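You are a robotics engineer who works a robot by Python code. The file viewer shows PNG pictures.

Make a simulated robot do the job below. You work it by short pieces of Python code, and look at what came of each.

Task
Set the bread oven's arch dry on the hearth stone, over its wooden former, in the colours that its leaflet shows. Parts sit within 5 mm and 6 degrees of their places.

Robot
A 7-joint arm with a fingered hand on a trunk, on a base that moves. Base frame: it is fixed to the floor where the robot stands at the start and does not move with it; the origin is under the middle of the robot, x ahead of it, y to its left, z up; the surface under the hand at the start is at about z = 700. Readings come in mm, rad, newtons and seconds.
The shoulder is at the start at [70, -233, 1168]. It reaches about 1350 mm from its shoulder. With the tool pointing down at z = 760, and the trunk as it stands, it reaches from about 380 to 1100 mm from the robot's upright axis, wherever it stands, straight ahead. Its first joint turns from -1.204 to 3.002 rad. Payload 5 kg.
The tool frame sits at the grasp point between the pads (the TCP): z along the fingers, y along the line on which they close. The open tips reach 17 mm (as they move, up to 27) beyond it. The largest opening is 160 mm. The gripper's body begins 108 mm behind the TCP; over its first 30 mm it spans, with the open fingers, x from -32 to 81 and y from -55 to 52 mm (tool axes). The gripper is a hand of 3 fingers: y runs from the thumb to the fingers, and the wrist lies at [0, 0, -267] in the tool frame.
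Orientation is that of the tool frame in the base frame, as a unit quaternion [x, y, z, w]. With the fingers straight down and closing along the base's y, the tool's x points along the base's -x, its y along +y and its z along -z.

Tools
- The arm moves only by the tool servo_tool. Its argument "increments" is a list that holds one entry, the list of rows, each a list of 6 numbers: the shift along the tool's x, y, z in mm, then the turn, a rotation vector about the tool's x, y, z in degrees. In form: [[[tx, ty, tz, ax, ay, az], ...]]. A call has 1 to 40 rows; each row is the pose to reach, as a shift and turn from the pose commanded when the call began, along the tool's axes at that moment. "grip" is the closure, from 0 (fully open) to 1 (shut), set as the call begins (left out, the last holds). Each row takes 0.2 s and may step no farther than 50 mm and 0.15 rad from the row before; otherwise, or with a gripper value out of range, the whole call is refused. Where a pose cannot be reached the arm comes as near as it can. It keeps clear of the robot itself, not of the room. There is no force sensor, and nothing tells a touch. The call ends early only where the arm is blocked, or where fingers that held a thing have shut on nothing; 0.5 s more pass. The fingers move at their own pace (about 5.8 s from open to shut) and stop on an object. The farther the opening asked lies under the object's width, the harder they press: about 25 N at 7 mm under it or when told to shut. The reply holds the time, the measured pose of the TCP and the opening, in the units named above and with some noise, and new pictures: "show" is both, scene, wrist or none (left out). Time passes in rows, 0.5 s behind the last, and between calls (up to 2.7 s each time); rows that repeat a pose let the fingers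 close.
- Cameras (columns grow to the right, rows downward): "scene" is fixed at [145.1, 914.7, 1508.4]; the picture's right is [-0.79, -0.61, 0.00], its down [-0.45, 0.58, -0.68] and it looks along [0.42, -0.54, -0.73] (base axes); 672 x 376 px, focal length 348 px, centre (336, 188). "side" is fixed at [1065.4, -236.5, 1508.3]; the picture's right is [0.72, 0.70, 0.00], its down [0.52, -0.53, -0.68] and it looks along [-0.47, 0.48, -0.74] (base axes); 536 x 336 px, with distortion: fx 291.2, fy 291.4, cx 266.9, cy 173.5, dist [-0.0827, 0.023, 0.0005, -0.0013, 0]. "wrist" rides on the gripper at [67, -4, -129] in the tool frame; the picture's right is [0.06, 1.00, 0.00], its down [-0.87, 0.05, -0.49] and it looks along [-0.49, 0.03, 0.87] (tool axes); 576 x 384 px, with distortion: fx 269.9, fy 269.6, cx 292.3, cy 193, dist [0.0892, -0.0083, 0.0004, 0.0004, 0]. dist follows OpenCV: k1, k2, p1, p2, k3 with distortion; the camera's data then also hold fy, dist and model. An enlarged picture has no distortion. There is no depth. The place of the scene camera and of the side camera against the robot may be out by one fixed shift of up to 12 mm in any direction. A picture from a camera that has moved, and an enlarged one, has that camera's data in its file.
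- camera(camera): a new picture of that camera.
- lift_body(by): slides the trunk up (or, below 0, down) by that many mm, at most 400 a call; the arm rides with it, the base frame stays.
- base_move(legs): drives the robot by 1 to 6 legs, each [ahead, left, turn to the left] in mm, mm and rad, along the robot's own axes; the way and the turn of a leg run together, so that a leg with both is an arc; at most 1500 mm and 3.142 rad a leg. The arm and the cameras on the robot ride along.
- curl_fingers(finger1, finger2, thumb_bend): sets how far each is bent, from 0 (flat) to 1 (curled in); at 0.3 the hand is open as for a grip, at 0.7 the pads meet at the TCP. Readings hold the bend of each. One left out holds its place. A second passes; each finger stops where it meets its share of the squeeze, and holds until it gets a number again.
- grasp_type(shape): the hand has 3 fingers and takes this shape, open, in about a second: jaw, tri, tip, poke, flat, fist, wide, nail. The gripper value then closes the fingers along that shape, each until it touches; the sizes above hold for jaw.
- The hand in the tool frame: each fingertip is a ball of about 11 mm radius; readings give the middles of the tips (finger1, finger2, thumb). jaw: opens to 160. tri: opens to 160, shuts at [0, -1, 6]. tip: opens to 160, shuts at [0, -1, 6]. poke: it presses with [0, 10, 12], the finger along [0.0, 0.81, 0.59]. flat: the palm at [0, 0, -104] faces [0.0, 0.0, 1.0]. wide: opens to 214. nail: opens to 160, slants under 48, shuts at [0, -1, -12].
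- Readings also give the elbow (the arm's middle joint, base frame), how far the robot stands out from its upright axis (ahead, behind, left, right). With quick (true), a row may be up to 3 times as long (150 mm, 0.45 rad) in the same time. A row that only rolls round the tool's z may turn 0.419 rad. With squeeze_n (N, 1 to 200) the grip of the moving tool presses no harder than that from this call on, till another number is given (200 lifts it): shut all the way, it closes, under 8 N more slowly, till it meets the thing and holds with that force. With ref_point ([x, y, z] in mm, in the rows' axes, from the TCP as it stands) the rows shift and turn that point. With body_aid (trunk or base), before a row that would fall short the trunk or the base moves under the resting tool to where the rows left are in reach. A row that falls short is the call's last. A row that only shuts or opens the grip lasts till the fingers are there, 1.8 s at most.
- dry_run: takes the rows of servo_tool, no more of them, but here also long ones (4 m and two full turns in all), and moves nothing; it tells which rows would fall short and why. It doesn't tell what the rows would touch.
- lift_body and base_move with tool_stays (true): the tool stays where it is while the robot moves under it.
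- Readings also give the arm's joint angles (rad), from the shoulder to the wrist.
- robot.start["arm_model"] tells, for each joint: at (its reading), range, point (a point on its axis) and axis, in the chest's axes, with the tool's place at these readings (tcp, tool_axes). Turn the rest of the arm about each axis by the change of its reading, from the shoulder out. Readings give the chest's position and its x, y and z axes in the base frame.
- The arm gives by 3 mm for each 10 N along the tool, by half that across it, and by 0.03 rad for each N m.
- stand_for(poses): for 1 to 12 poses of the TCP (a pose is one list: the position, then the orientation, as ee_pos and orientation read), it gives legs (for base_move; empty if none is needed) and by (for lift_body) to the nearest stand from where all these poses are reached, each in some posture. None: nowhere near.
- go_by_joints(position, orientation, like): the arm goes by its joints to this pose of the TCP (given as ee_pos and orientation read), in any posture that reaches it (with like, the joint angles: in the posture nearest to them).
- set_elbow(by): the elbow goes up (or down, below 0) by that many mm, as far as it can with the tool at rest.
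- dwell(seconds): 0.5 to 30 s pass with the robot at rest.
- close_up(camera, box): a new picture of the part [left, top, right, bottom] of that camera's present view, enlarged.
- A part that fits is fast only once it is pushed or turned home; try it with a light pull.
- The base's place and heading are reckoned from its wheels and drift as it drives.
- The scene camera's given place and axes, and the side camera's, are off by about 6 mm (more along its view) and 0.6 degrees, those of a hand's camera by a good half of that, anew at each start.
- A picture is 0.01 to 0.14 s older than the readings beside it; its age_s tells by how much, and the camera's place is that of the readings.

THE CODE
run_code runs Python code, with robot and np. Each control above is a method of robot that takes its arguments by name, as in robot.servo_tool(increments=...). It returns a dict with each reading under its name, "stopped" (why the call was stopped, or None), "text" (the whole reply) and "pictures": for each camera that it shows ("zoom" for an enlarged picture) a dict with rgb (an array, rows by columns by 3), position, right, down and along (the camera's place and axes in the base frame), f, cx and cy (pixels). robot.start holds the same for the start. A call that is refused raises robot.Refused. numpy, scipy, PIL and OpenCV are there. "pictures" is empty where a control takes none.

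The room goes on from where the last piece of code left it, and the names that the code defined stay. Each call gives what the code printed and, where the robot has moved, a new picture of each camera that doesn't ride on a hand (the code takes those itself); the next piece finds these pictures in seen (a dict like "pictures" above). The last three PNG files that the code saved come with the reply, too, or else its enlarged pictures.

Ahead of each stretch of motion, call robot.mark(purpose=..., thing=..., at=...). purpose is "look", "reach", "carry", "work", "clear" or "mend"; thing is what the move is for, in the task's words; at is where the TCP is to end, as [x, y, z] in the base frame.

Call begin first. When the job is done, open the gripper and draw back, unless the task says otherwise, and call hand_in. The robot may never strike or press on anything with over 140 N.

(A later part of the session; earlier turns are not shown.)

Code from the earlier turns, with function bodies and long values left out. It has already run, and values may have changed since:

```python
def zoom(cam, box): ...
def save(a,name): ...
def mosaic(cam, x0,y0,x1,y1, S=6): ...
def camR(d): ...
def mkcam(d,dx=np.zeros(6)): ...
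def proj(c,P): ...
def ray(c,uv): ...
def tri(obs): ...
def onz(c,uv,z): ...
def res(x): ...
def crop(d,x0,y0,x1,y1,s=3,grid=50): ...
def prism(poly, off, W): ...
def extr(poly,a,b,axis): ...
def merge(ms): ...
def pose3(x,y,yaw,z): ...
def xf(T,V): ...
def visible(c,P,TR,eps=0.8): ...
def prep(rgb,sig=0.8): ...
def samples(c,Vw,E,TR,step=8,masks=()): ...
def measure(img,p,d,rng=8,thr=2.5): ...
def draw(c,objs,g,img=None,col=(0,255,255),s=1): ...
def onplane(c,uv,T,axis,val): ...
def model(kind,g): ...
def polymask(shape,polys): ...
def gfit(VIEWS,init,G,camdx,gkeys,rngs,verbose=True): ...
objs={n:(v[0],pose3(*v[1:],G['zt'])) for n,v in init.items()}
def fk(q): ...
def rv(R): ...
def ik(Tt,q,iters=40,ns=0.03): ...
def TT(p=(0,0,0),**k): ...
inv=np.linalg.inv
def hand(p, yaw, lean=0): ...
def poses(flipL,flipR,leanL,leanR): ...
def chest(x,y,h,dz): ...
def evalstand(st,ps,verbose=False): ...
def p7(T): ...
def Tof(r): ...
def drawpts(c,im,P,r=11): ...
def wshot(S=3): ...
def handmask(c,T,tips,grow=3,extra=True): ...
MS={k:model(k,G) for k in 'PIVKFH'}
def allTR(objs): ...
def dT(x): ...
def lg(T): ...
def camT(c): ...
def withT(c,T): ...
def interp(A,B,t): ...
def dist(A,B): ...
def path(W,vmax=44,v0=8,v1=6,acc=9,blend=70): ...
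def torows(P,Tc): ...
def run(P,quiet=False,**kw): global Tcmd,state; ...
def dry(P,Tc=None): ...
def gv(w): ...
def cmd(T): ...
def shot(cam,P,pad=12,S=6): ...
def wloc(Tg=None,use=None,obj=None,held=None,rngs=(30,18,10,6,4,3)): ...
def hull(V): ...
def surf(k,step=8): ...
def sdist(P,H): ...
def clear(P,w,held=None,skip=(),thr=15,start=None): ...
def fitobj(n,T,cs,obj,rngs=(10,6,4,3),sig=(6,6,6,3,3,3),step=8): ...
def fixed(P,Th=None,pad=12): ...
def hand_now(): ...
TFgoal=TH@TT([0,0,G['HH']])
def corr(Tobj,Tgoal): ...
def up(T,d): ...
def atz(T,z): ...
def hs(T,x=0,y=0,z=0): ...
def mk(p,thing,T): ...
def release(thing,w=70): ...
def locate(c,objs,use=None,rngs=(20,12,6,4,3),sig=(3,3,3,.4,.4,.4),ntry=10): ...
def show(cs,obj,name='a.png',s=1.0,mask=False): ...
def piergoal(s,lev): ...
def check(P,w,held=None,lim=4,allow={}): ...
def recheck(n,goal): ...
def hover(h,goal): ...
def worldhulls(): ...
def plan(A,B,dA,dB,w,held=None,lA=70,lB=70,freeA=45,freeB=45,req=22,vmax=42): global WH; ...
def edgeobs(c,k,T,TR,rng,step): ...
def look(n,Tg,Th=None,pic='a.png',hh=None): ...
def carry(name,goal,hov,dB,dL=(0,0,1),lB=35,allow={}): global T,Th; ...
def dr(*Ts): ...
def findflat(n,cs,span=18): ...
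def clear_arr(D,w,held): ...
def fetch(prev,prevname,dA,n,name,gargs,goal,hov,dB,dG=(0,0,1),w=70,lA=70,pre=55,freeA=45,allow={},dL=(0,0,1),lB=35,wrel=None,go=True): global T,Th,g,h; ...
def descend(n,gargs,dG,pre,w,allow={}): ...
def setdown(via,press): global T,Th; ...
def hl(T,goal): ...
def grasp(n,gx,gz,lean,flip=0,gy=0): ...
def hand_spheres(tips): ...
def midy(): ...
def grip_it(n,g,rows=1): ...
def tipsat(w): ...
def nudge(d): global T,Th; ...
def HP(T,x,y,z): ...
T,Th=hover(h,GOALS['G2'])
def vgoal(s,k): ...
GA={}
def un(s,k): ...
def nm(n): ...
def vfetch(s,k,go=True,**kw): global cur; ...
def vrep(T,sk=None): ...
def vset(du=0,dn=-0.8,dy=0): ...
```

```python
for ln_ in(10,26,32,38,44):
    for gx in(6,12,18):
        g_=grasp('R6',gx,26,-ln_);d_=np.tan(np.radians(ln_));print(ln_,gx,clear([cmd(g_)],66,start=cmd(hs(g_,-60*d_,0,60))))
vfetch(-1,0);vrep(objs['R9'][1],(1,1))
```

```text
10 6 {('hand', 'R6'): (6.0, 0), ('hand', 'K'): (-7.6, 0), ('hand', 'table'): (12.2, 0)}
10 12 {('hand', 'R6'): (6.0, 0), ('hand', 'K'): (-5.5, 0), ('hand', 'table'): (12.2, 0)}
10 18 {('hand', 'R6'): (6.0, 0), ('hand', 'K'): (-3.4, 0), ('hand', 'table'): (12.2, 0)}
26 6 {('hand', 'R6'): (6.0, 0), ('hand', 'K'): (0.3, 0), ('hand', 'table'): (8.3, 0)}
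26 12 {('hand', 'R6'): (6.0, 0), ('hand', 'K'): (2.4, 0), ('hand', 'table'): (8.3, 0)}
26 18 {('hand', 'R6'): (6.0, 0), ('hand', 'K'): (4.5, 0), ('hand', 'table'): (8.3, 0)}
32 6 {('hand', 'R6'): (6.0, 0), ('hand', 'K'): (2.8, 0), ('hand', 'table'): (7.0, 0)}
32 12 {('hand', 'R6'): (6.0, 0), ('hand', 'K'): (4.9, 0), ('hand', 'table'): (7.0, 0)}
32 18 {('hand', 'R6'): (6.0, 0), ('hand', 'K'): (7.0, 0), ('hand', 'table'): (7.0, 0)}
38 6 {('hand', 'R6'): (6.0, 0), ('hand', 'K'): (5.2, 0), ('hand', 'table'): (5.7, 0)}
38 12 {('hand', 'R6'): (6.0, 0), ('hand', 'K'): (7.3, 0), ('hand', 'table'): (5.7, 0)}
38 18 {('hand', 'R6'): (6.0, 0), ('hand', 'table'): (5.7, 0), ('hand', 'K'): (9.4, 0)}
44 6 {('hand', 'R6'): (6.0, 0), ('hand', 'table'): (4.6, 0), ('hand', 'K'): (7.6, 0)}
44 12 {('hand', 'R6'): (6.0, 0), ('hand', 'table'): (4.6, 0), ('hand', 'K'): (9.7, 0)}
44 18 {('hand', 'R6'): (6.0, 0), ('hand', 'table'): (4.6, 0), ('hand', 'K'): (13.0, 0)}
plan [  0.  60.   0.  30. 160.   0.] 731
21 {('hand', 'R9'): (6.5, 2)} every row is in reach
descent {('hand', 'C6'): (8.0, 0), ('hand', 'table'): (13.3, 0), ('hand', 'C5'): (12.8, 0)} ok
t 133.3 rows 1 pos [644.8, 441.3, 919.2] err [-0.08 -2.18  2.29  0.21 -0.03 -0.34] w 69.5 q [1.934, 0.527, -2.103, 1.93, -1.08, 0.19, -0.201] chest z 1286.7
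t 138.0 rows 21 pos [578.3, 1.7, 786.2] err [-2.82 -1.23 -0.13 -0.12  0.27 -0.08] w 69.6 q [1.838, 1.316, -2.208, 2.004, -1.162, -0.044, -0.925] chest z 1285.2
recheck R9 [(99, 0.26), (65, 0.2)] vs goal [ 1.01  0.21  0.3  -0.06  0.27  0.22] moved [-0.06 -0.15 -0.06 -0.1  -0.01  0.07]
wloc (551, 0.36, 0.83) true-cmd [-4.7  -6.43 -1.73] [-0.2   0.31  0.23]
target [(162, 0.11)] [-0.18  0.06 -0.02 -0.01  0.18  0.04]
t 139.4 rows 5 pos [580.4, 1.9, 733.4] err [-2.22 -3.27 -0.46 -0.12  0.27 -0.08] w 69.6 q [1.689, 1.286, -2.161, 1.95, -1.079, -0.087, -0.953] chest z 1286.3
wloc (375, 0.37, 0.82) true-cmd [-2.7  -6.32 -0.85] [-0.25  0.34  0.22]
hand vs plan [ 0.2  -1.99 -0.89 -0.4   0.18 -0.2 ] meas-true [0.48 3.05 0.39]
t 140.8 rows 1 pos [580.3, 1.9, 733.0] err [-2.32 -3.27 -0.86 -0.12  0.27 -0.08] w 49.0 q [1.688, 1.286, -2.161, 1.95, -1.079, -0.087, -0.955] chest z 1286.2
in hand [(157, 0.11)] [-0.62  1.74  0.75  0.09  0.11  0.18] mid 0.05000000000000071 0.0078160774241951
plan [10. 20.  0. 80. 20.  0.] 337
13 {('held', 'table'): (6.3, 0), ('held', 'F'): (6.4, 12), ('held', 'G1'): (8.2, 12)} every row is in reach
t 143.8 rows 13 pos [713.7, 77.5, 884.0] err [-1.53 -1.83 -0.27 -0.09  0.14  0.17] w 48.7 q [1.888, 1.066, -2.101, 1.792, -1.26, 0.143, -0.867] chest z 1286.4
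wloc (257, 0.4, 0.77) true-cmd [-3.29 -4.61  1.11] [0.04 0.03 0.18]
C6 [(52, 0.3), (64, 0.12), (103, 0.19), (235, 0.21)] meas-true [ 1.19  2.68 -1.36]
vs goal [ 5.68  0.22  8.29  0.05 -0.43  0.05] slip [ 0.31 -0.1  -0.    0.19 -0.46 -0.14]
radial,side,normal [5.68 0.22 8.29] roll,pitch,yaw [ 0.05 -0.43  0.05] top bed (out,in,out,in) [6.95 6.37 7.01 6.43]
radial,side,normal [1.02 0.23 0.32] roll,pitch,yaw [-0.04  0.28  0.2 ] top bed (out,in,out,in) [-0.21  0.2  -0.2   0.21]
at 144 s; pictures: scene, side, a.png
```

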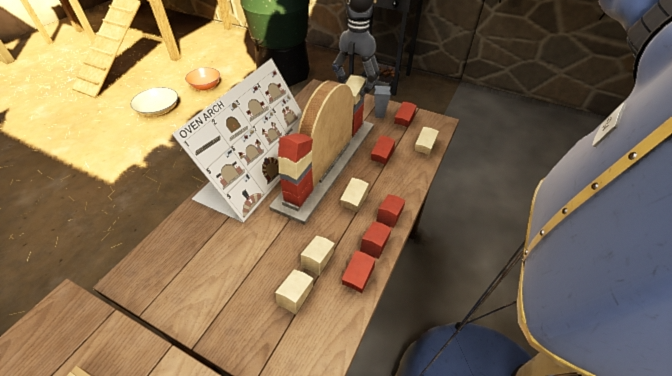

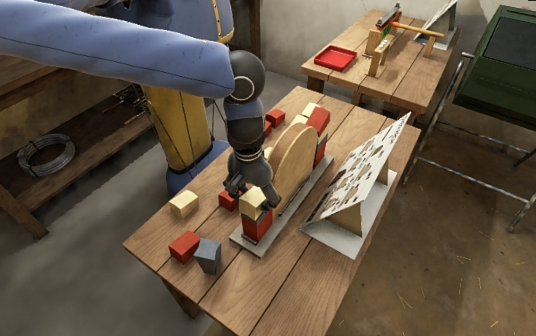

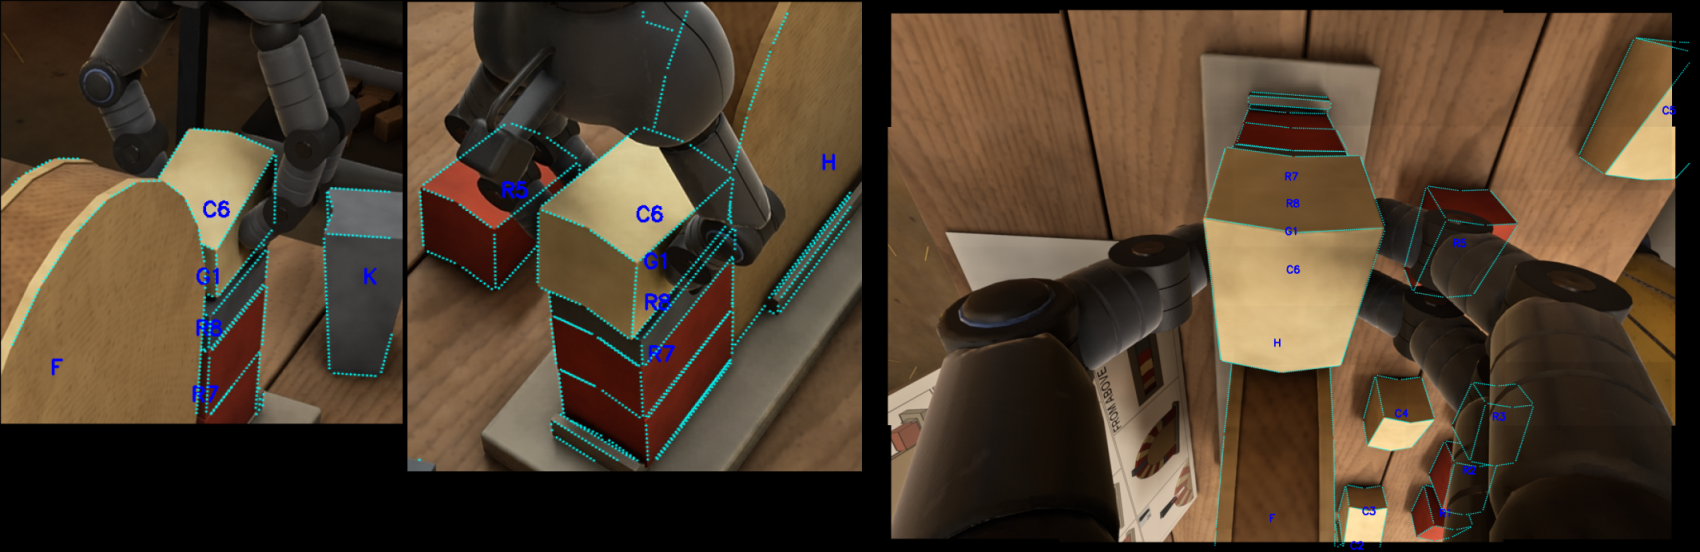

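```python
def good(lim=(2.2,1.8,1.3)):
    e=lg(inv(vgoal(*cur))@T);assert (np.abs(e[:3])<lim).all() and np.abs(e[3:]).max()<1.5,e
vset(du=0.4,dy=0);good()
vfetch(-1,1);vrep(objs['C6'][1],(-1,0))
```

```text
t 144.8 rows 3 pos [711.8, 82.9, 875.7] err [-2.3  -1.35  0.57 -0.04  0.23 -0.26] w 48.9 q [1.871, 1.063, -2.098, 1.789, -1.246, 0.143, -0.857] chest z 1286.1
wloc (262, 0.35, 0.77) true-cmd [-3.82 -6.24  1.94] [ 0.13  0.14 -0.24]
C6 [(47, 0.29), (60, 0.1), (103, 0.16), (238, 0.21)] meas-true [ 0.83  4.75 -1.31]
vs goal [-1.86  0.73  0.2  -0.17 -0.02 -0.42] slip [ 0.04 -0.02  0.19  0.29 -0.08 -0.02]
radial,side,normal [ 1.86 -0.73  0.2 ] roll,pitch,yaw [ 0.17  0.02 -0.42] top bed (out,in,out,in) [-0.34 -0.29 -0.28 -0.24]
plan [ 0. 80.  0. 20. 80.  0.] 395
14 {('hand', 'C6'): (6.9, 1)} every row is in reach
descent {('hand', 'R5'): (8.0, 0), ('hand', 'table'): (11.7, 0)} ok
t 145.9 rows 1 pos [711.7, 82.1, 876.1] err [-2.4  -2.15  0.97  0.13  0.25 -0.26] w 69.1 q [1.868, 1.061, -2.098, 1.785, -1.244, 0.143, -0.859] chest z 1286.0
t 149.1 rows 14 pos [557.0, 110.5, 786.2] err [-3.46 -1.66 -0.05 -0.08  0.18  0.09] w 69.3 q [1.763, 1.23, -2.15, 2.094, -1.066, -0.023, -0.761] chest z 1286.4
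recheck C6 [(53, 0.21), (101, 0.09)] vs goal [ 1.63 -0.82  0.3   0.94 -0.11 -0.23] moved [-0.24 -0.09  0.1   0.78 -0.12  0.19]
wloc (584, 0.49, 0.77) true-cmd [-4.43 -5.22  1.32] [0.11 0.05 0.16]
target [(165, 0.09)] [-0.37  0.02 -0.57  0.04  0.04 -0.1 ]
t 150.6 rows 5 pos [559.3, 111.3, 732.7] err [-2.38 -1.88  1.96 -0.08  0.18  0.09] w 69.3 q [1.625, 1.204, -2.114, 2.039, -0.993, -0.077, -0.803] chest z 1288.0
wloc (401, 0.49, 0.76) true-cmd [-4.56 -4.49  0.19] [0.14 0.02 0.11]
hand vs plan [-0.53 -0.    1.23 -0.01 -0.14 -0.11] meas-true [2.18 2.62 1.77]
t 152.1 rows 1 pos [559.3, 111.5, 732.2] err [-2.38 -1.68  1.46 -0.08  0.18  0.09] w 49.2 q [1.623, 1.203, -2.115, 2.039, -0.993, -0.077, -0.803] chest z 1287.9
in hand [(155, 0.06)] [-0.05  0.16  0.01  0.13 -0.03 -0.05] mid -0.7750000000000021 -0.16884243805077404
plan [ 60.  20. -30.  90.  20.  10.] 415
14 {('held', 'table'): (5.1, 0), ('held', 'F'): (6.1, 13), ('held', 'C6'): (8.4, 13)} every row is in reach
t 155.5 rows 14 pos [711.0, 94.3, 928.2] err [-1.09  0.31  0.01 -0.05 -0.14 -0.1 ] w 49.1 q [2.028, 0.974, -2.217, 1.857, -1.3, 0.119, -0.749] chest z 1287.6
wloc (236, 0.32, 0.78) true-cmd [-2.94 -3.81  1.2 ] [ 0.   -0.21  0.09]
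R5 [(61, 0.19), (77, 0.22), (101, 0.19), (219, 0.21)] meas-true [ 1.37  4.17 -1.06]
vs goal [ 4.89  1.08  8.18  0.32 -0.06 -0.1 ] slip [ 0.    0.22 -0.13  0.18 -0.04 -0.15]
radial,side,normal [4.89 1.08 8.18] roll,pitch,yaw [ 0.32 -0.06 -0.1 ] top bed (out,in,out,in) [6.63 6.58 6.9  6.85]
radial,side,normal [ 1.67 -0.8   0.28] roll,pitch,yaw [ 0.79 -0.08 -0.27] top bed (out,in,out,in) [-0.45 -0.54  0.21  0.12]
at 156 s; pictures: scene, side, a.png
```

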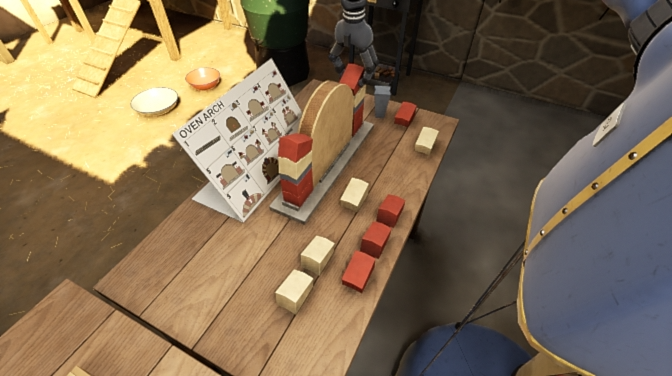

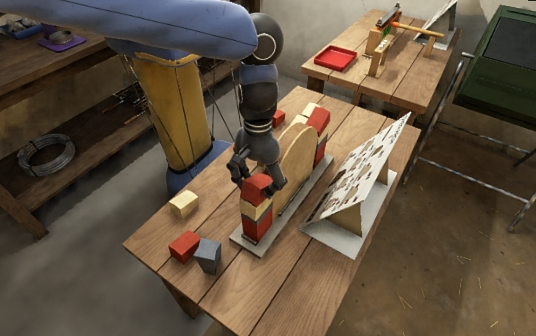

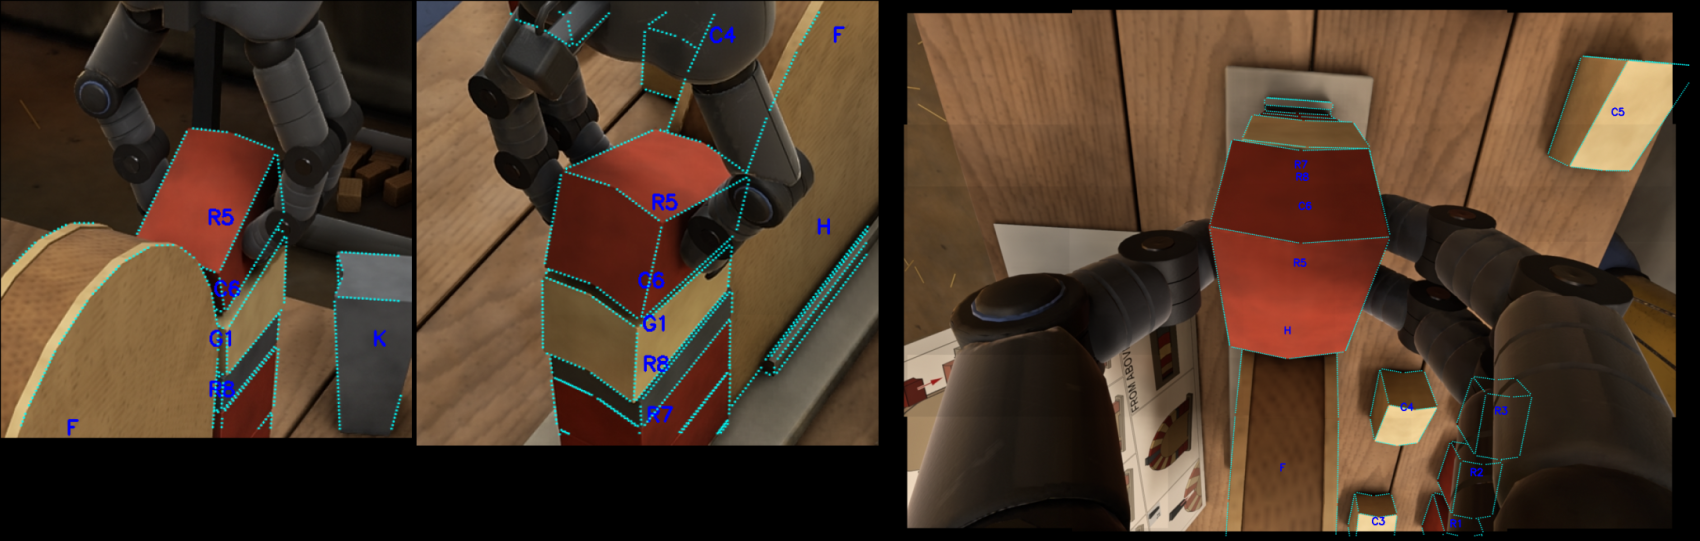

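```python
vset(du=-0.2,dy=0);good()
vfetch(-1,2);vrep(objs['R5'][1],(-1,1))
```

```text
t 156.6 rows 3 pos [709.7, 95.0, 920.1] err [-1.   -1.54  1.84 -0.25  0.    0.11] w 49.1 q [2.012, 0.965, -2.218, 1.85, -1.297, 0.117, -0.747] chest z 1287.6
wloc (229, 0.27, 0.82) true-cmd [-2.33 -5.28  2.8 ] [-0.22 -0.11  0.08]
R5 [(53, 0.15), (75, 0.35), (102, 0.14), (224, 0.21)] meas-true [ 0.84  3.77 -0.73]
vs goal [-1.6  -0.21  0.75  0.2   0.04 -0.01] slip [-0.03 -0.04  0.08 -0.04  0.16  0.02]
radial,side,normal [1.73 0.21 0.34] roll,pitch,yaw [-0.19 -0.04  0.04] top bed (out,in,out,in) [-0.01 -0.05 -0.18 -0.22]
plan [ 60.   0.  10. 130. -10.   0.] 595
18 {('hand', 'R5'): (7.0, 2)} every row is in reach
descent {('hand', 'C4'): (8.0, 0), ('hand', 'table'): (9.7, 0)} ok
t 157.7 rows 1 pos [708.9, 95.3, 918.9] err [-1.8  -1.24  0.64 -0.25  0.    0.11] w 68.8 q [2.011, 0.965, -2.217, 1.85, -1.297, 0.115, -0.747] chest z 1287.6
t 161.8 rows 18 pos [517.9, 330.6, 785.8] err [-1.17 -1.05 -0.25 -0.11  0.04 -0.1 ] w 69.3 q [1.709, 0.915, -2.157, 2.192, -0.838, -0.086, -0.401] chest z 1288.0
recheck R5 [(34, 0.18), (102, 0.18)] vs goal [ 1.47  0.14  0.04 -0.3  -0.02  0.12] moved [-0.26 -0.07 -0.3  -0.1   0.02  0.08]
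wloc (318, 0.37, 0.8) true-cmd [-3.18 -4.28 -0.35] [-0.15  0.05 -0.01]
target [(168, 0.11)] [-0.18  0.   -0.15 -0.01  0.1   0.1 ]
t 163.2 rows 5 pos [516.1, 331.3, 733.1] err [-2.95 -0.42  0.9  -0.11  0.04 -0.1 ] w 69.3 q [1.609, 0.901, -2.154, 2.14, -0.794, -0.138, -0.459] chest z 1285.3
wloc (292, 0.41, 0.83) true-cmd [-4.42 -3.65  0.33] [-0.12  0.03 -0.05]
hand vs plan [-1.02  1.1  -0.38 -0.03  0.11  0.06] meas-true [1.47 3.23 0.58]
t 164.6 rows 1 pos [517.5, 330.7, 731.1] err [-1.55 -1.02 -1.1  -0.11  0.04 -0.1 ] w 49.4 q [1.609, 0.899, -2.154, 2.138, -0.792, -0.138, -0.459] chest z 1285.2
in hand [(155, 0.13)] [ 0.13 -0.81  0.99  0.16  0.12 -0.12] mid -1.125 -0.30963916449195494
plan [ 50.  30.  10.  60. 140.   0.] 594
19 {('held', 'table'): (5.8, 0), ('held', 'F'): (6.0, 18), ('held', 'R5'): (8.7, 18)} every row is in reach
t 168.8 rows 19 pos [705.7, 116.7, 970.6] err [-1.75 -1.39  0.91 -0.02  0.22  0.07] w 49.5 q [2.147, 0.85, -2.323, 1.899, -1.321, 0.155, -0.639] chest z 1288.0
wloc (181, 0.28, 0.8) true-cmd [-2.68 -5.56  1.99] [0.05 0.26 0.1 ]
C4 [(73, 0.25), (75, 0.22), (101, 0.17), (184, 0.2)] meas-true [ 0.58  3.82 -1.47]
vs goal [ 6.53  0.75  8.48 -0.09 -0.05  0.34] slip [-0.19  0.22 -0.39  0.1  -0.11  0.12]
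radial,side,normal [6.53 0.75 8.48] roll,pitch,yaw [-0.09 -0.05  0.34] top bed (out,in,out,in) [6.67 6.62 6.66 6.61]
radial,side,normal [1.52 0.16 0.1 ] roll,pitch,yaw [-0.28 -0.02  0.1 ] top bed (out,in,out,in) [-0.18 -0.19 -0.41 -0.42]
at 169 s; pictures: scene, side, a.png
```

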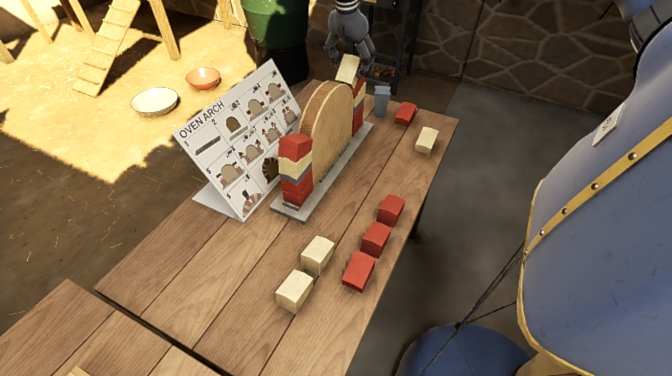

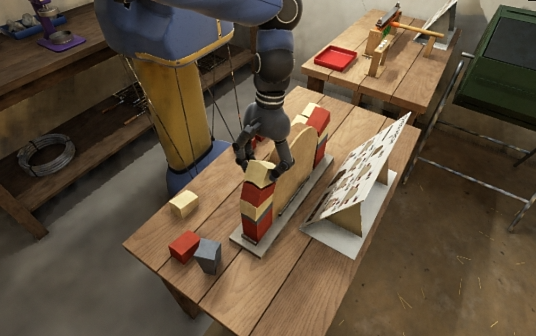

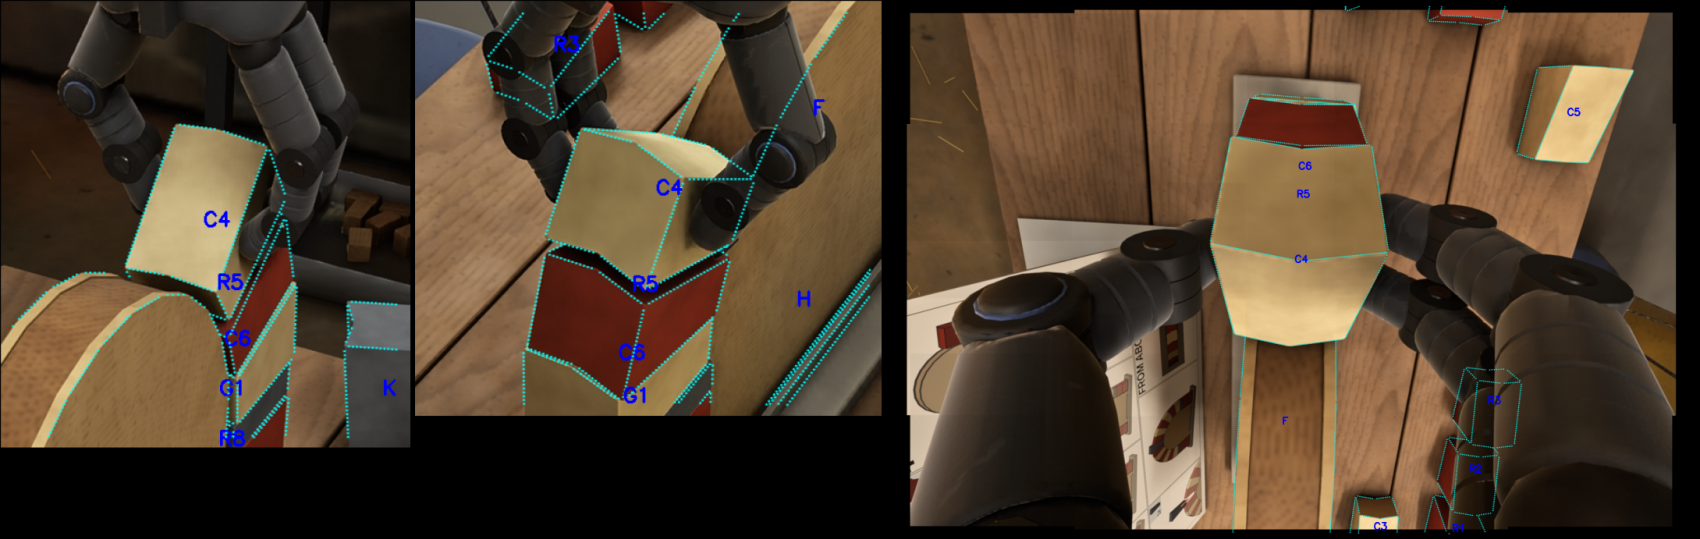

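```python
def fcheck():
    cs=fixed(xf(objs['F'][1],MS['F'][0]),pad=25);Tf,stt,sd=fitobj('F',objs['F'][1],cs,objs,rngs=(4,3,2),sig=(2,2,2,1,1,1));print('former',stt,lg(inv(TFgoal)@Tf),sd);return cs
vset(du=-0.8,dn=-1.0,dy=0);cs=fcheck()
```

```text
t 169.6 rows 3 pos [705.4, 118.9, 959.7] err [-0.85 -1.06  1.8   0.33  0.2  -0.15] w 49.5 q [2.129, 0.853, -2.32, 1.901, -1.307, 0.138, -0.625] chest z 1288.1
wloc (164, 0.27, 0.85) true-cmd [-2.24 -5.5   3.6 ] [ 0.31  0.05 -0.16]
C4 [(60, 0.2), (76, 0.38), (101, 0.12), (165, 0.2)] meas-true [ 0.96  4.34 -1.63]
vs goal [ 0.06 -0.54 -0.11 -0.16 -0.25 -0.25] slip [ 0.08 -0.04  0.09 -0.02  0.01  0.06]
radial,side,normal [-0.1   0.54 -0.07] roll,pitch,yaw [ 0.02  0.25 -0.3 ] top bed (out,in,out,in) [-0.26  0.11 -0.31  0.06]
former [(134, 0.12), (72, 0.2)] [ 0.15  0.3   0.37 -0.04 -0.   -0.01] [0.47 0.17 0.12 0.04 0.18 0.03]
at 170 s; pictures: scene, side, a.png
```

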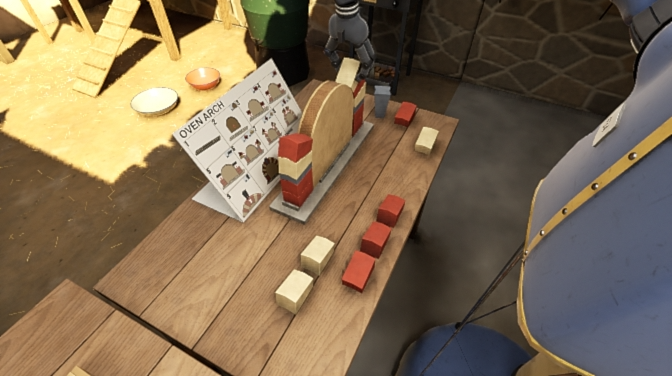

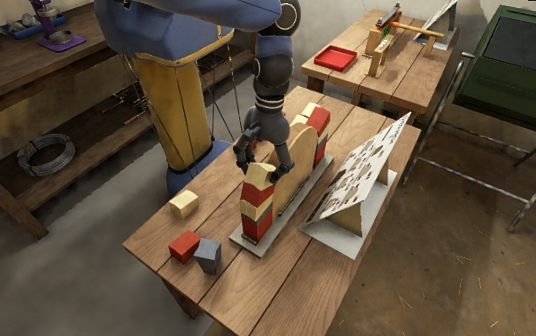

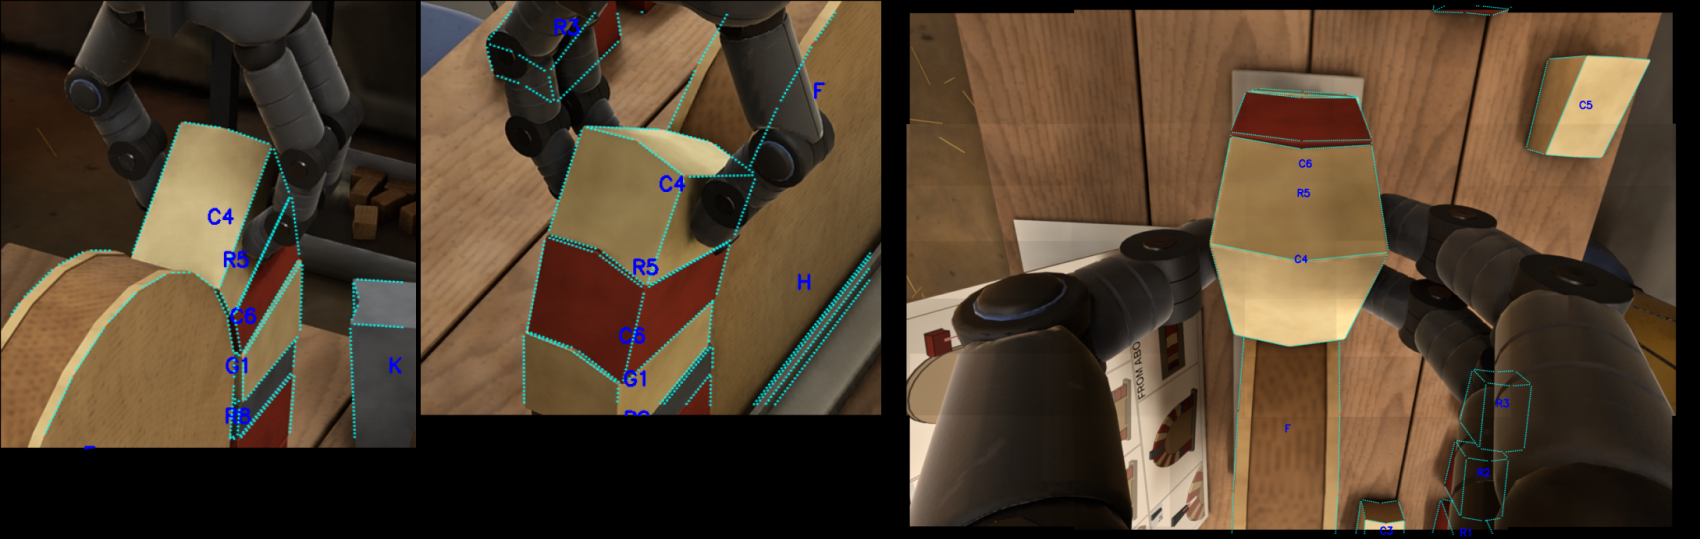

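```python
good();vfetch(1,2);vrep(objs['C4'][1],(-1,2))
```

```text
plan [  0.  20. -30. -10. 170.   0.] 953
25 {('hand', 'C4'): (6.3, 2), ('hand', 'R5'): (14.8, 0)} every row is in reach
descent {('hand', 'C2'): (8.0, 0), ('hand', 'table'): (9.7, 0)} ok
t 170.9 rows 1 pos [705.2, 118.1, 957.6] err [-1.05 -1.86 -0.3   0.41  0.13 -0.14] w 69.9 q [2.128, 0.855, -2.32, 1.901, -1.306, 0.136, -0.625] chest z 1287.2
t 177.0 rows 25 pos [450.7, 683.8, 786.0] err [-1.29 -3.28 -0.05  0.03 -0.07  0.22] w 69.9 q [1.784, -0.241, -2.147, 1.709, -1.229, 0.222, 0.305] chest z 1287.4
recheck C4 [(73, 0.29), (97, 0.33)] vs goal [-0.22  0.53 -0.31 -0.33  0.15  0.18] moved [-0.12 -0.01 -0.25 -0.35 -0.09  0.47]
wloc (203, 0.29, 0.89) true-cmd [-3.03 -4.19  1.4 ] [0.3  0.01 0.22]
target [(136, 0.1)] [-0.   -0.02  0.01  0.    0.01 -0.02]
t 178.4 rows 5 pos [450.5, 685.1, 731.2] err [-1.32 -1.97  0.75 -0.15  0.21  0.01] w 69.9 q [1.705, -0.262, -2.199, 1.648, -1.206, 0.176, 0.288] chest z 1287.5
wloc (195, 0.47, 0.82) true-cmd [-2.65 -3.31  1.53] [0.09 0.29 0.15]
hand vs plan [-0.72 -0.54 -0.37 -0.21 -0.14 -0.22] meas-true [ 1.33  1.33 -0.78]
t 179.8 rows 1 pos [450.6, 684.7, 730.8] err [-1.22 -2.37  0.35 -0.15  0.21  0.01] w 49.3 q [1.705, -0.262, -2.199, 1.648, -1.204, 0.176, 0.288] chest z 1287.4
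in hand [(140, 0.21)] [-0.   -0.08  0.53  0.06  0.2   0.08] mid 0.125 0.3384495248233179
plan [ 40.   0. -50. -30. 150.   0.] 553
18 {('hand', 'table'): (13.8, 0), ('held', 'table'): (4.0, 0), ('held', 'F'): (6.1, 17), ('held', 'R9'): (8.2, 17)} every row is in reach
t 184.4 rows 18 pos [650.3, 420.8, 970.5] err [-0.24 -2.4   0.06 -0.34  0.1  -0.14] w 48.7 q [2.014, 0.625, -2.11, 1.96, -1.023, 0.274, -0.244] chest z 1287.3
wloc (115, 0.24, 0.89) true-cmd [-1.84 -3.17 -0.05] [-0.3   0.22  0.1 ]
C2 [(71, 0.3), (75, 0.32), (92, 0.16), (114, 0.17)] meas-true [ 1.78  1.77 -0.83]
vs goal [ 5.19 -1.22  8.47  0.06 -0.65  0.15] slip [ 0.37 -0.13  0.29 -0.07 -0.75  0.17]
radial,side,normal [ 5.19 -1.22  8.47] roll,pitch,yaw [ 0.06 -0.65  0.15] top bed (out,in,out,in) [7.4  6.51 7.49 6.6 ]
radial,side,normal [-0.2   0.53 -0.27] roll,pitch,yaw [-0.26  0.17  0.08] top bed (out,in,out,in) [-0.28 -0.02 -0.5  -0.24]
at 184 s; pictures: scene, side, a.png
```

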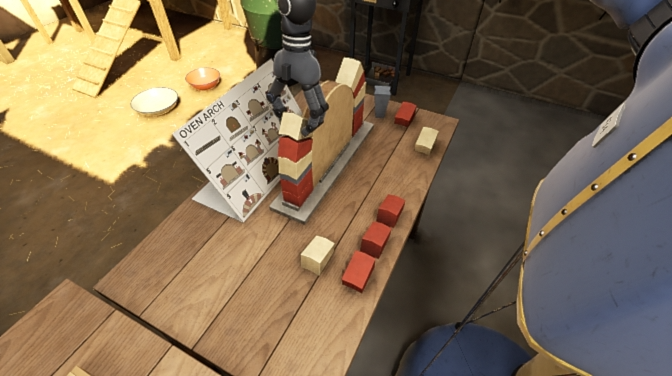

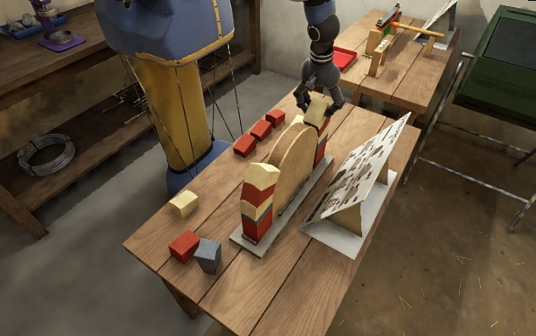

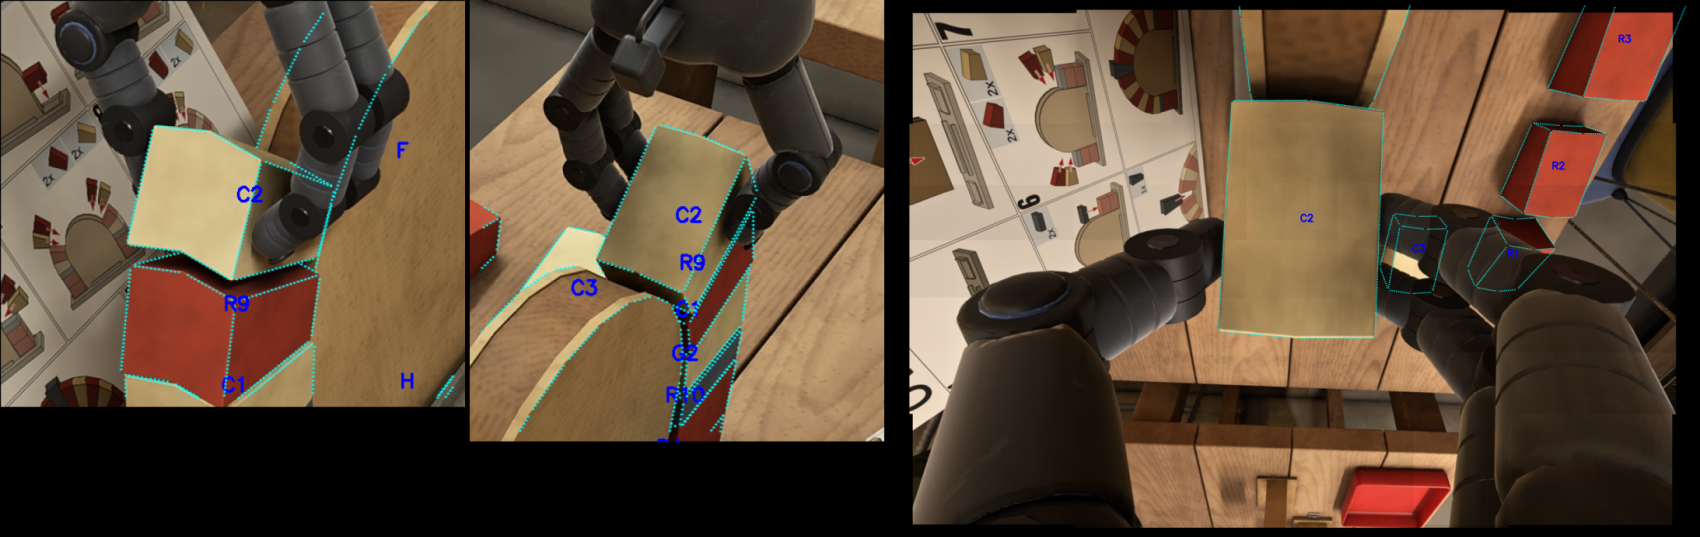

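```python
vset(du=0.3,dn=-0.9,dy=-0.2);good();vfetch(1,3);vrep(objs['C2'][1],(1,2))
```

```text
t 185.3 rows 3 pos [647.7, 421.1, 962.2] err [-1.76 -2.28  2.27  0.08 -0.06  0.01] w 48.7 q [2.002, 0.621, -2.112, 1.965, -1.021, 0.257, -0.241] chest z 1287.3
wloc (115, 0.22, 0.92) true-cmd [-3.09 -2.95  1.31] [0.03 0.12 0.25]
C2 [(72, 0.25), (69, 0.34), (92, 0.16), (111, 0.16)] meas-true [ 1.13  1.39 -0.28]
vs goal [ 1.41  0.43  1.02 -0.22 -0.08  0.15] slip [-0.06 -0.07  0.02 -0.08  0.18  0.02]
radial,side,normal [1.72 0.43 0.25] roll,pitch,yaw [-0.12 -0.08  0.23] top bed (out,in,out,in) [-0.13 -0.22 -0.19 -0.28]
plan [  0.   0.  70. -10.  80.   0.] 488
16 {('hand', 'C2'): (6.3, 2), ('hand', 'R9'): (14.3, 0)} every row is in reach
descent {('hand', 'R2'): (8.0, 0), ('hand', 'table'): (7.8, 0)} ok
t 186.4 rows 1 pos [647.5, 421.0, 961.9] err [-1.96 -2.38  1.97  0.08 -0.06  0.01] w 69.3 q [2.002, 0.62, -2.114, 1.963, -1.021, 0.257, -0.241] chest z 1287.3
t 190.2 rows 16 pos [377.8, 444.7, 787.2] err [-2.07 -1.34  1.46  0.22 -0.05 -0.27] w 69.9 q [1.827, -0.077, -2.274, 2.196, -1.215, 0.066, 0.567] chest z 1287.2
recheck C2 [(87, 0.22), (77, 0.29)] vs goal [-0.08 -0.05  0.28 -0.13  0.14  0.26] moved [-1.8  -0.48  0.04 -0.    0.22  0.03]
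wloc (250, 0.32, 0.84) true-cmd [-3.68 -4.59  2.02] [ 0.17  0.1  -0.13]
target [(131, 0.11)] [ 0.07  0.06 -0.07  0.01 -0.03 -0.21]
t 191.6 rows 5 pos [379.7, 445.0, 731.7] err [-0.64 -1.43  2.19 -0.04  0.16 -0.33] w 69.9 q [1.742, -0.103, -2.337, 2.124, -1.194, 0.003, 0.545] chest z 1286.6
wloc (212, 0.58, 0.72) true-cmd [-3.68 -4.39  1.53] [ 0.02  0.3  -0.22]
hand vs plan [-0.39 -0.04  0.36 -0.36 -0.08  0.07] meas-true [3.03 2.96 0.66]
t 193.1 rows 1 pos [379.7, 444.7, 730.7] err [-0.64 -1.73  1.19  0.04  0.25 -0.35] w 49.9 q [1.742, -0.101, -2.337, 2.124, -1.192, 0.003, 0.545] chest z 1286.5
in hand [(137, 0.15)] [ 0.07  0.73  0.26  1.04  0.05 -0.06] mid -0.5749999999999993 0.5691970140622971
plan [ 20.  40. -20. -20. 110.  10.] 546
18 {('hand', 'table'): (11.9, 0), ('held', 'table'): (3.6, 0), ('held', 'F'): (5.9, 17), ('held', 'C2'): (8.2, 17)} every row is in reach
t 197.1 rows 18 pos [653.1, 389.0, 1005.8] err [-3.44 -1.14  1.56  0.04 -0.03  0.02] w 49.7 q [2.11, 0.723, -2.187, 1.995, -0.918, 0.339, -0.279] chest z 1287.5
wloc (60, 0.25, 0.91) true-cmd [-3.6  -1.22  1.56] [-0.15  0.09  0.36]
R2 [(89, 0.39), (86, 0.32), (92, 0.12), (62, 0.28)] meas-true [ 0.23  2.33 -0.72]
vs goal [ 6.54 -0.55  8.49 -1.   -0.46  0.39] slip [-0.17 -0.92 -0.03 -1.19 -0.21  0.16]
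radial,side,normal [ 6.54 -0.55  8.49] roll,pitch,yaw [-1.   -0.46  0.39] top bed (out,in,out,in) [7.4  6.78 6.57 5.95]
radial,side,normal [0.28 0.04 0.28] roll,pitch,yaw [-0.13  0.09  0.25] top bed (out,in,out,in) [0.11 0.26 0.05 0.2 ]
at 197 s; pictures: scene, side, a.png
```

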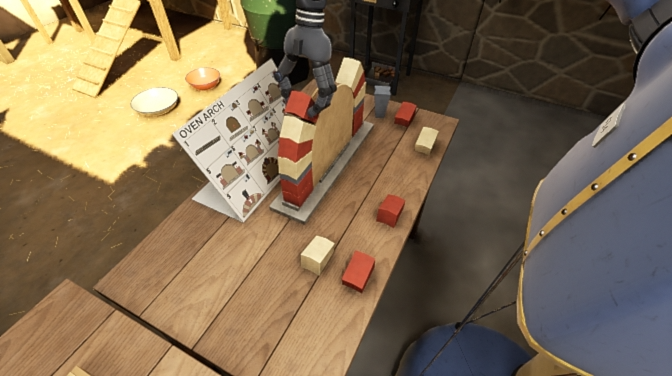

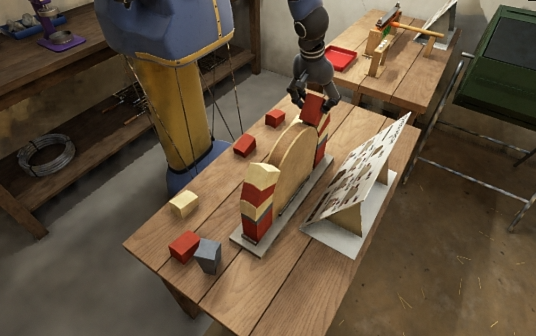

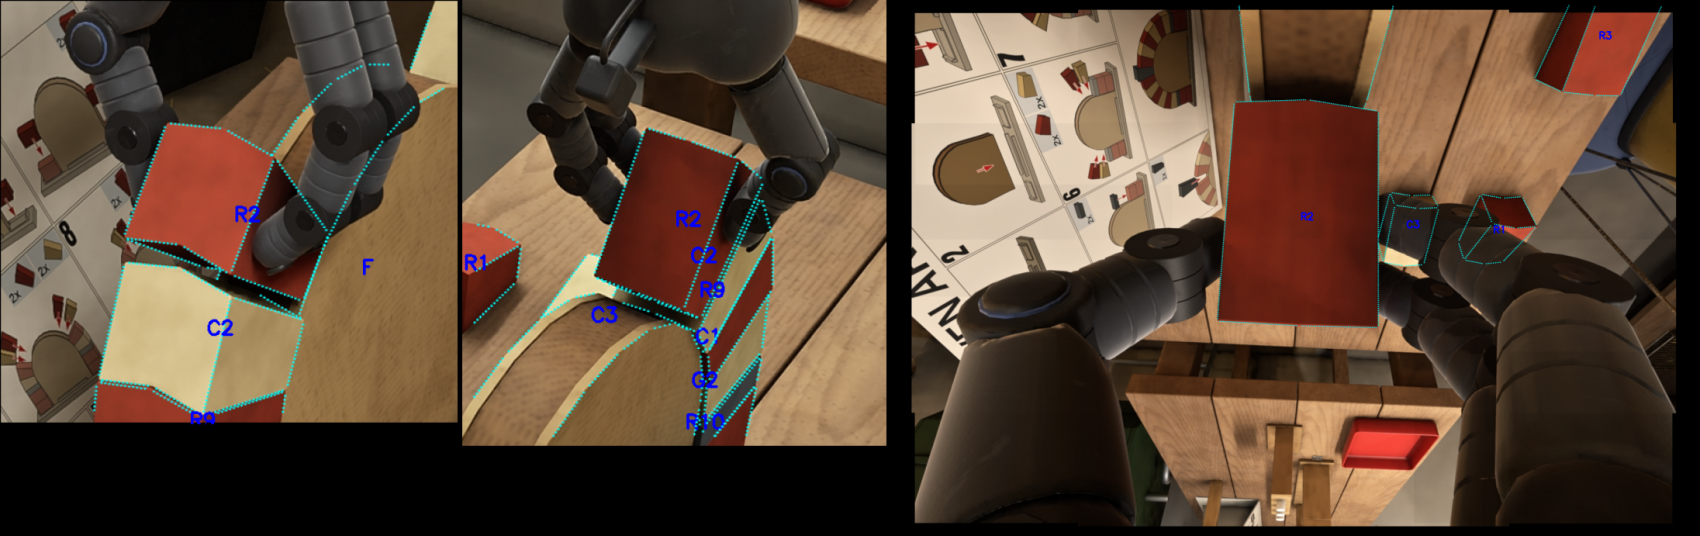

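```python
vset(du=-0.5,dn=-0.8,dy=0);good();vfetch(-1,3);vrep(objs['R2'][1],(1,3))
```

```text
t 198.1 rows 3 pos [655.2, 390.8, 995.2] err [-1.17 -0.44  2.48  0.09  0.16 -0.35] w 49.7 q [2.1, 0.707, -2.201, 1.979, -0.909, 0.349, -0.281] chest z 1287.8
wloc (58, 0.26, 0.91) true-cmd [-3.48 -0.63  2.34] [0.01 0.21 0.02]
R2 [(72, 0.66), (90, 0.33), (92, 0.11), (63, 0.23)] meas-true [ 2.53  1.96 -0.73]
vs goal [ 1.23  0.09  0.55  0.37 -0.54 -0.11] slip [ 0.37  0.27  0.38  0.41 -0.53 -0.01]
radial,side,normal [ 1.28  0.09 -0.41] roll,pitch,yaw [ 0.2  -0.54 -0.32] top bed (out,in,out,in) [-0.38 -1.12 -0.26 -1.01]
plan [ 10.  10. 100.  40.  20.   0.] 557
17 {('hand', 'C2'): (11.5, 0), ('hand', 'R2'): (7.2, 2)} every row is in reach
descent {('hand', 'R1'): (8.0, 0), ('hand', 'table'): (7.8, 0)} ok
t 199.2 rows 1 pos [655.0, 391.0, 995.0] err [-1.37 -0.24  2.28  0.18  0.09 -0.36] w 69.1 q [2.1, 0.707, -2.201, 1.981, -0.909, 0.346, -0.279] chest z 1287.7
t 203.1 rows 17 pos [362.6, 527.5, 789.4] err [-1.52 -2.24  3.66  0.09  0.04 -0.03] w 69.7 q [1.658, 0.527, -2.19, 2.358, -0.607, -0.375, -0.014] chest z 1284.5
recheck R2 [(82, 0.26), (83, 0.43)] vs goal [ 0.08 -0.19 -0.22  0.32  0.07  0.37] moved [-1.2  -0.29  0.2   0.12  0.62  0.69]
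wloc (220, 0.3, 0.9) true-cmd [-3.39 -3.1   3.88] [-0.02  0.15  0.07]
target [(175, 0.1)] [-0.06 -0.04 -0.02 -0.04  0.05  0.02]
t 204.6 rows 5 pos [361.8, 527.8, 729.9] err [-2.51 -0.84  2.24  0.09  0.04 -0.03] w 69.7 q [1.511, 0.55, -2.166, 2.285, -0.604, -0.428, -0.134] chest z 1286.7
wloc (174, 0.35, 0.83) true-cmd [-5.15 -2.34  2.55] [-0.08  0.02  0.1 ]
hand vs plan [-0.37  1.59  1.66 -0.08  0.08 -0.07] meas-true [ 2.64  1.51 -0.31]
t 206.3 rows 1 pos [362.0, 528.0, 729.5] err [-2.31 -0.64  1.84  0.09  0.04 -0.03] w 50.1 q [1.511, 0.548, -2.166, 2.285, -0.604, -0.428, -0.134] chest z 1286.7
in hand [(143, 0.11)] [-0.19 -0.18  0.45 -0.2   0.15  0.21] mid -1.9249999999999972 -1.4438613254093866
plan [  0.  40. -80. -40. 150.   0.] 733
22 {('hand', 'table'): (9.2, 0), ('held', 'table'): (3.2, 0), ('held', 'F'): (5.9, 21), ('held', 'C4'): (8.5, 21)} every row is in reach
t 211.2 rows 22 pos [698.1, 146.7, 1002.7] err [-2.06 -2.72 -0.08  0.16 -0.06 -0.27] w 49.7 q [2.236, 0.709, -2.414, 1.946, -1.304, 0.185, -0.515] chest z 1286.7
wloc (195, 0.35, 0.83) true-cmd [-2.76 -6.51  0.98] [ 0.02 -0.09 -0.19]
R1 [(93, 0.2), (70, 0.33), (94, 0.12), (177, 0.21)] meas-true [ 0.46  3.88 -1.09]
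vs goal [ 7.21  0.42  6.36  0.24 -0.4  -0.1 ] slip [ 0.21  0.21 -0.16  0.33 -0.42  0.11]
radial,side,normal [7.21 0.42 6.36] roll,pitch,yaw [ 0.24 -0.4  -0.1 ] top bed (out,in,out,in) [4.62 4.08 4.82 4.27]
radial,side,normal [ 0.32 -0.14 -0.26] roll,pitch,yaw [ 0.3  -0.05  0.23] top bed (out,in,out,in) [-0.49 -0.55 -0.17 -0.22]
at 211 s; pictures: scene, side, a.png
```

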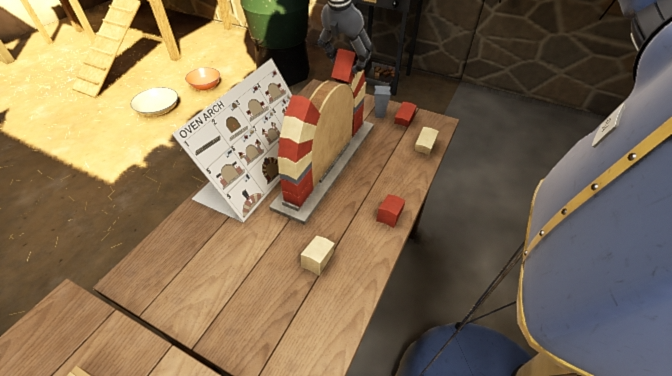

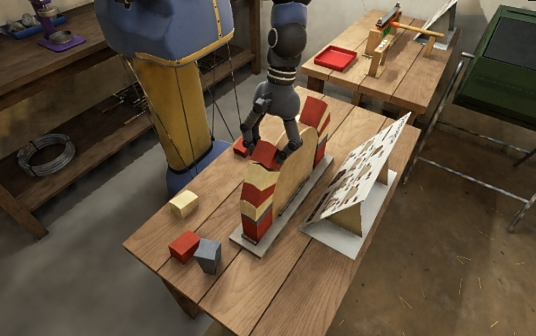

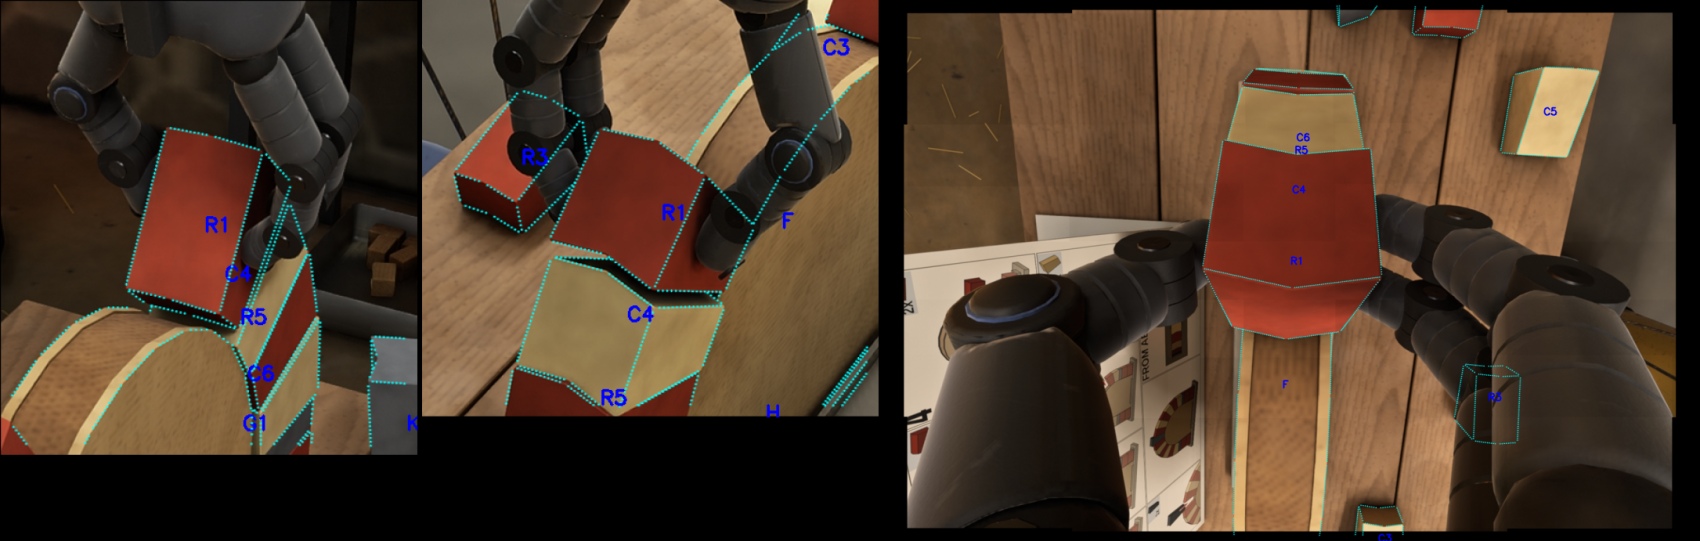

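```python
vset(du=-0.7,dn=-0.8,dy=0.2);good()
GA['C5']=(9,25.5,-30);GA['C3']=(9,25.5,30)
vfetch(-1,4);vrep(objs['R1'][1],(-1,3))
```

```text
t 212.0 rows 3 pos [697.4, 147.5, 993.8] err [-2.11 -2.8   1.52  0.13 -0.18 -0.13] w 49.7 q [2.22, 0.712, -2.41, 1.944, -1.295, 0.182, -0.515] chest z 1287.6
wloc (195, 0.3, 0.87) true-cmd [-3.7  -5.28  3.08] [ 0.08 -0.08 -0.11]
R1 [(77, 0.21), (67, 0.33), (94, 0.15), (193, 0.2)] meas-true [ 1.42  2.45 -1.65]
vs goal [ 1.64  0.91  1.16  0.1  -0.44  0.05] slip [-0.04  0.    0.12 -0.11  0.42  0.03]
radial,side,normal [-0.46 -0.91  1.96] roll,pitch,yaw [-0.04  0.44  0.1 ] top bed (out,in,out,in) [1.62 2.26 1.61 2.25]
Traceback (most recent call last):
  File "code65", line 2, in <module>
    vset(du=-0.7,dn=-0.8,dy=0.2);good()
                                 ~~~~^^
  File "code59", line 3, in good
    e=lg(inv(vgoal(*cur))@T);assert (np.abs(e[:3])<lim).all() and np.abs(e[3:]).max()<1.5,e
                                    ^^^^^^^^^^^^^^^^^^^^^^^^^^^^^^^^^^^^^^^^^^^^^^^^^^^^^
AssertionError: [-0.46 -0.91  1.96 -0.04  0.44  0.1 ]
at 212 s; pictures: scene, side, a.png
```

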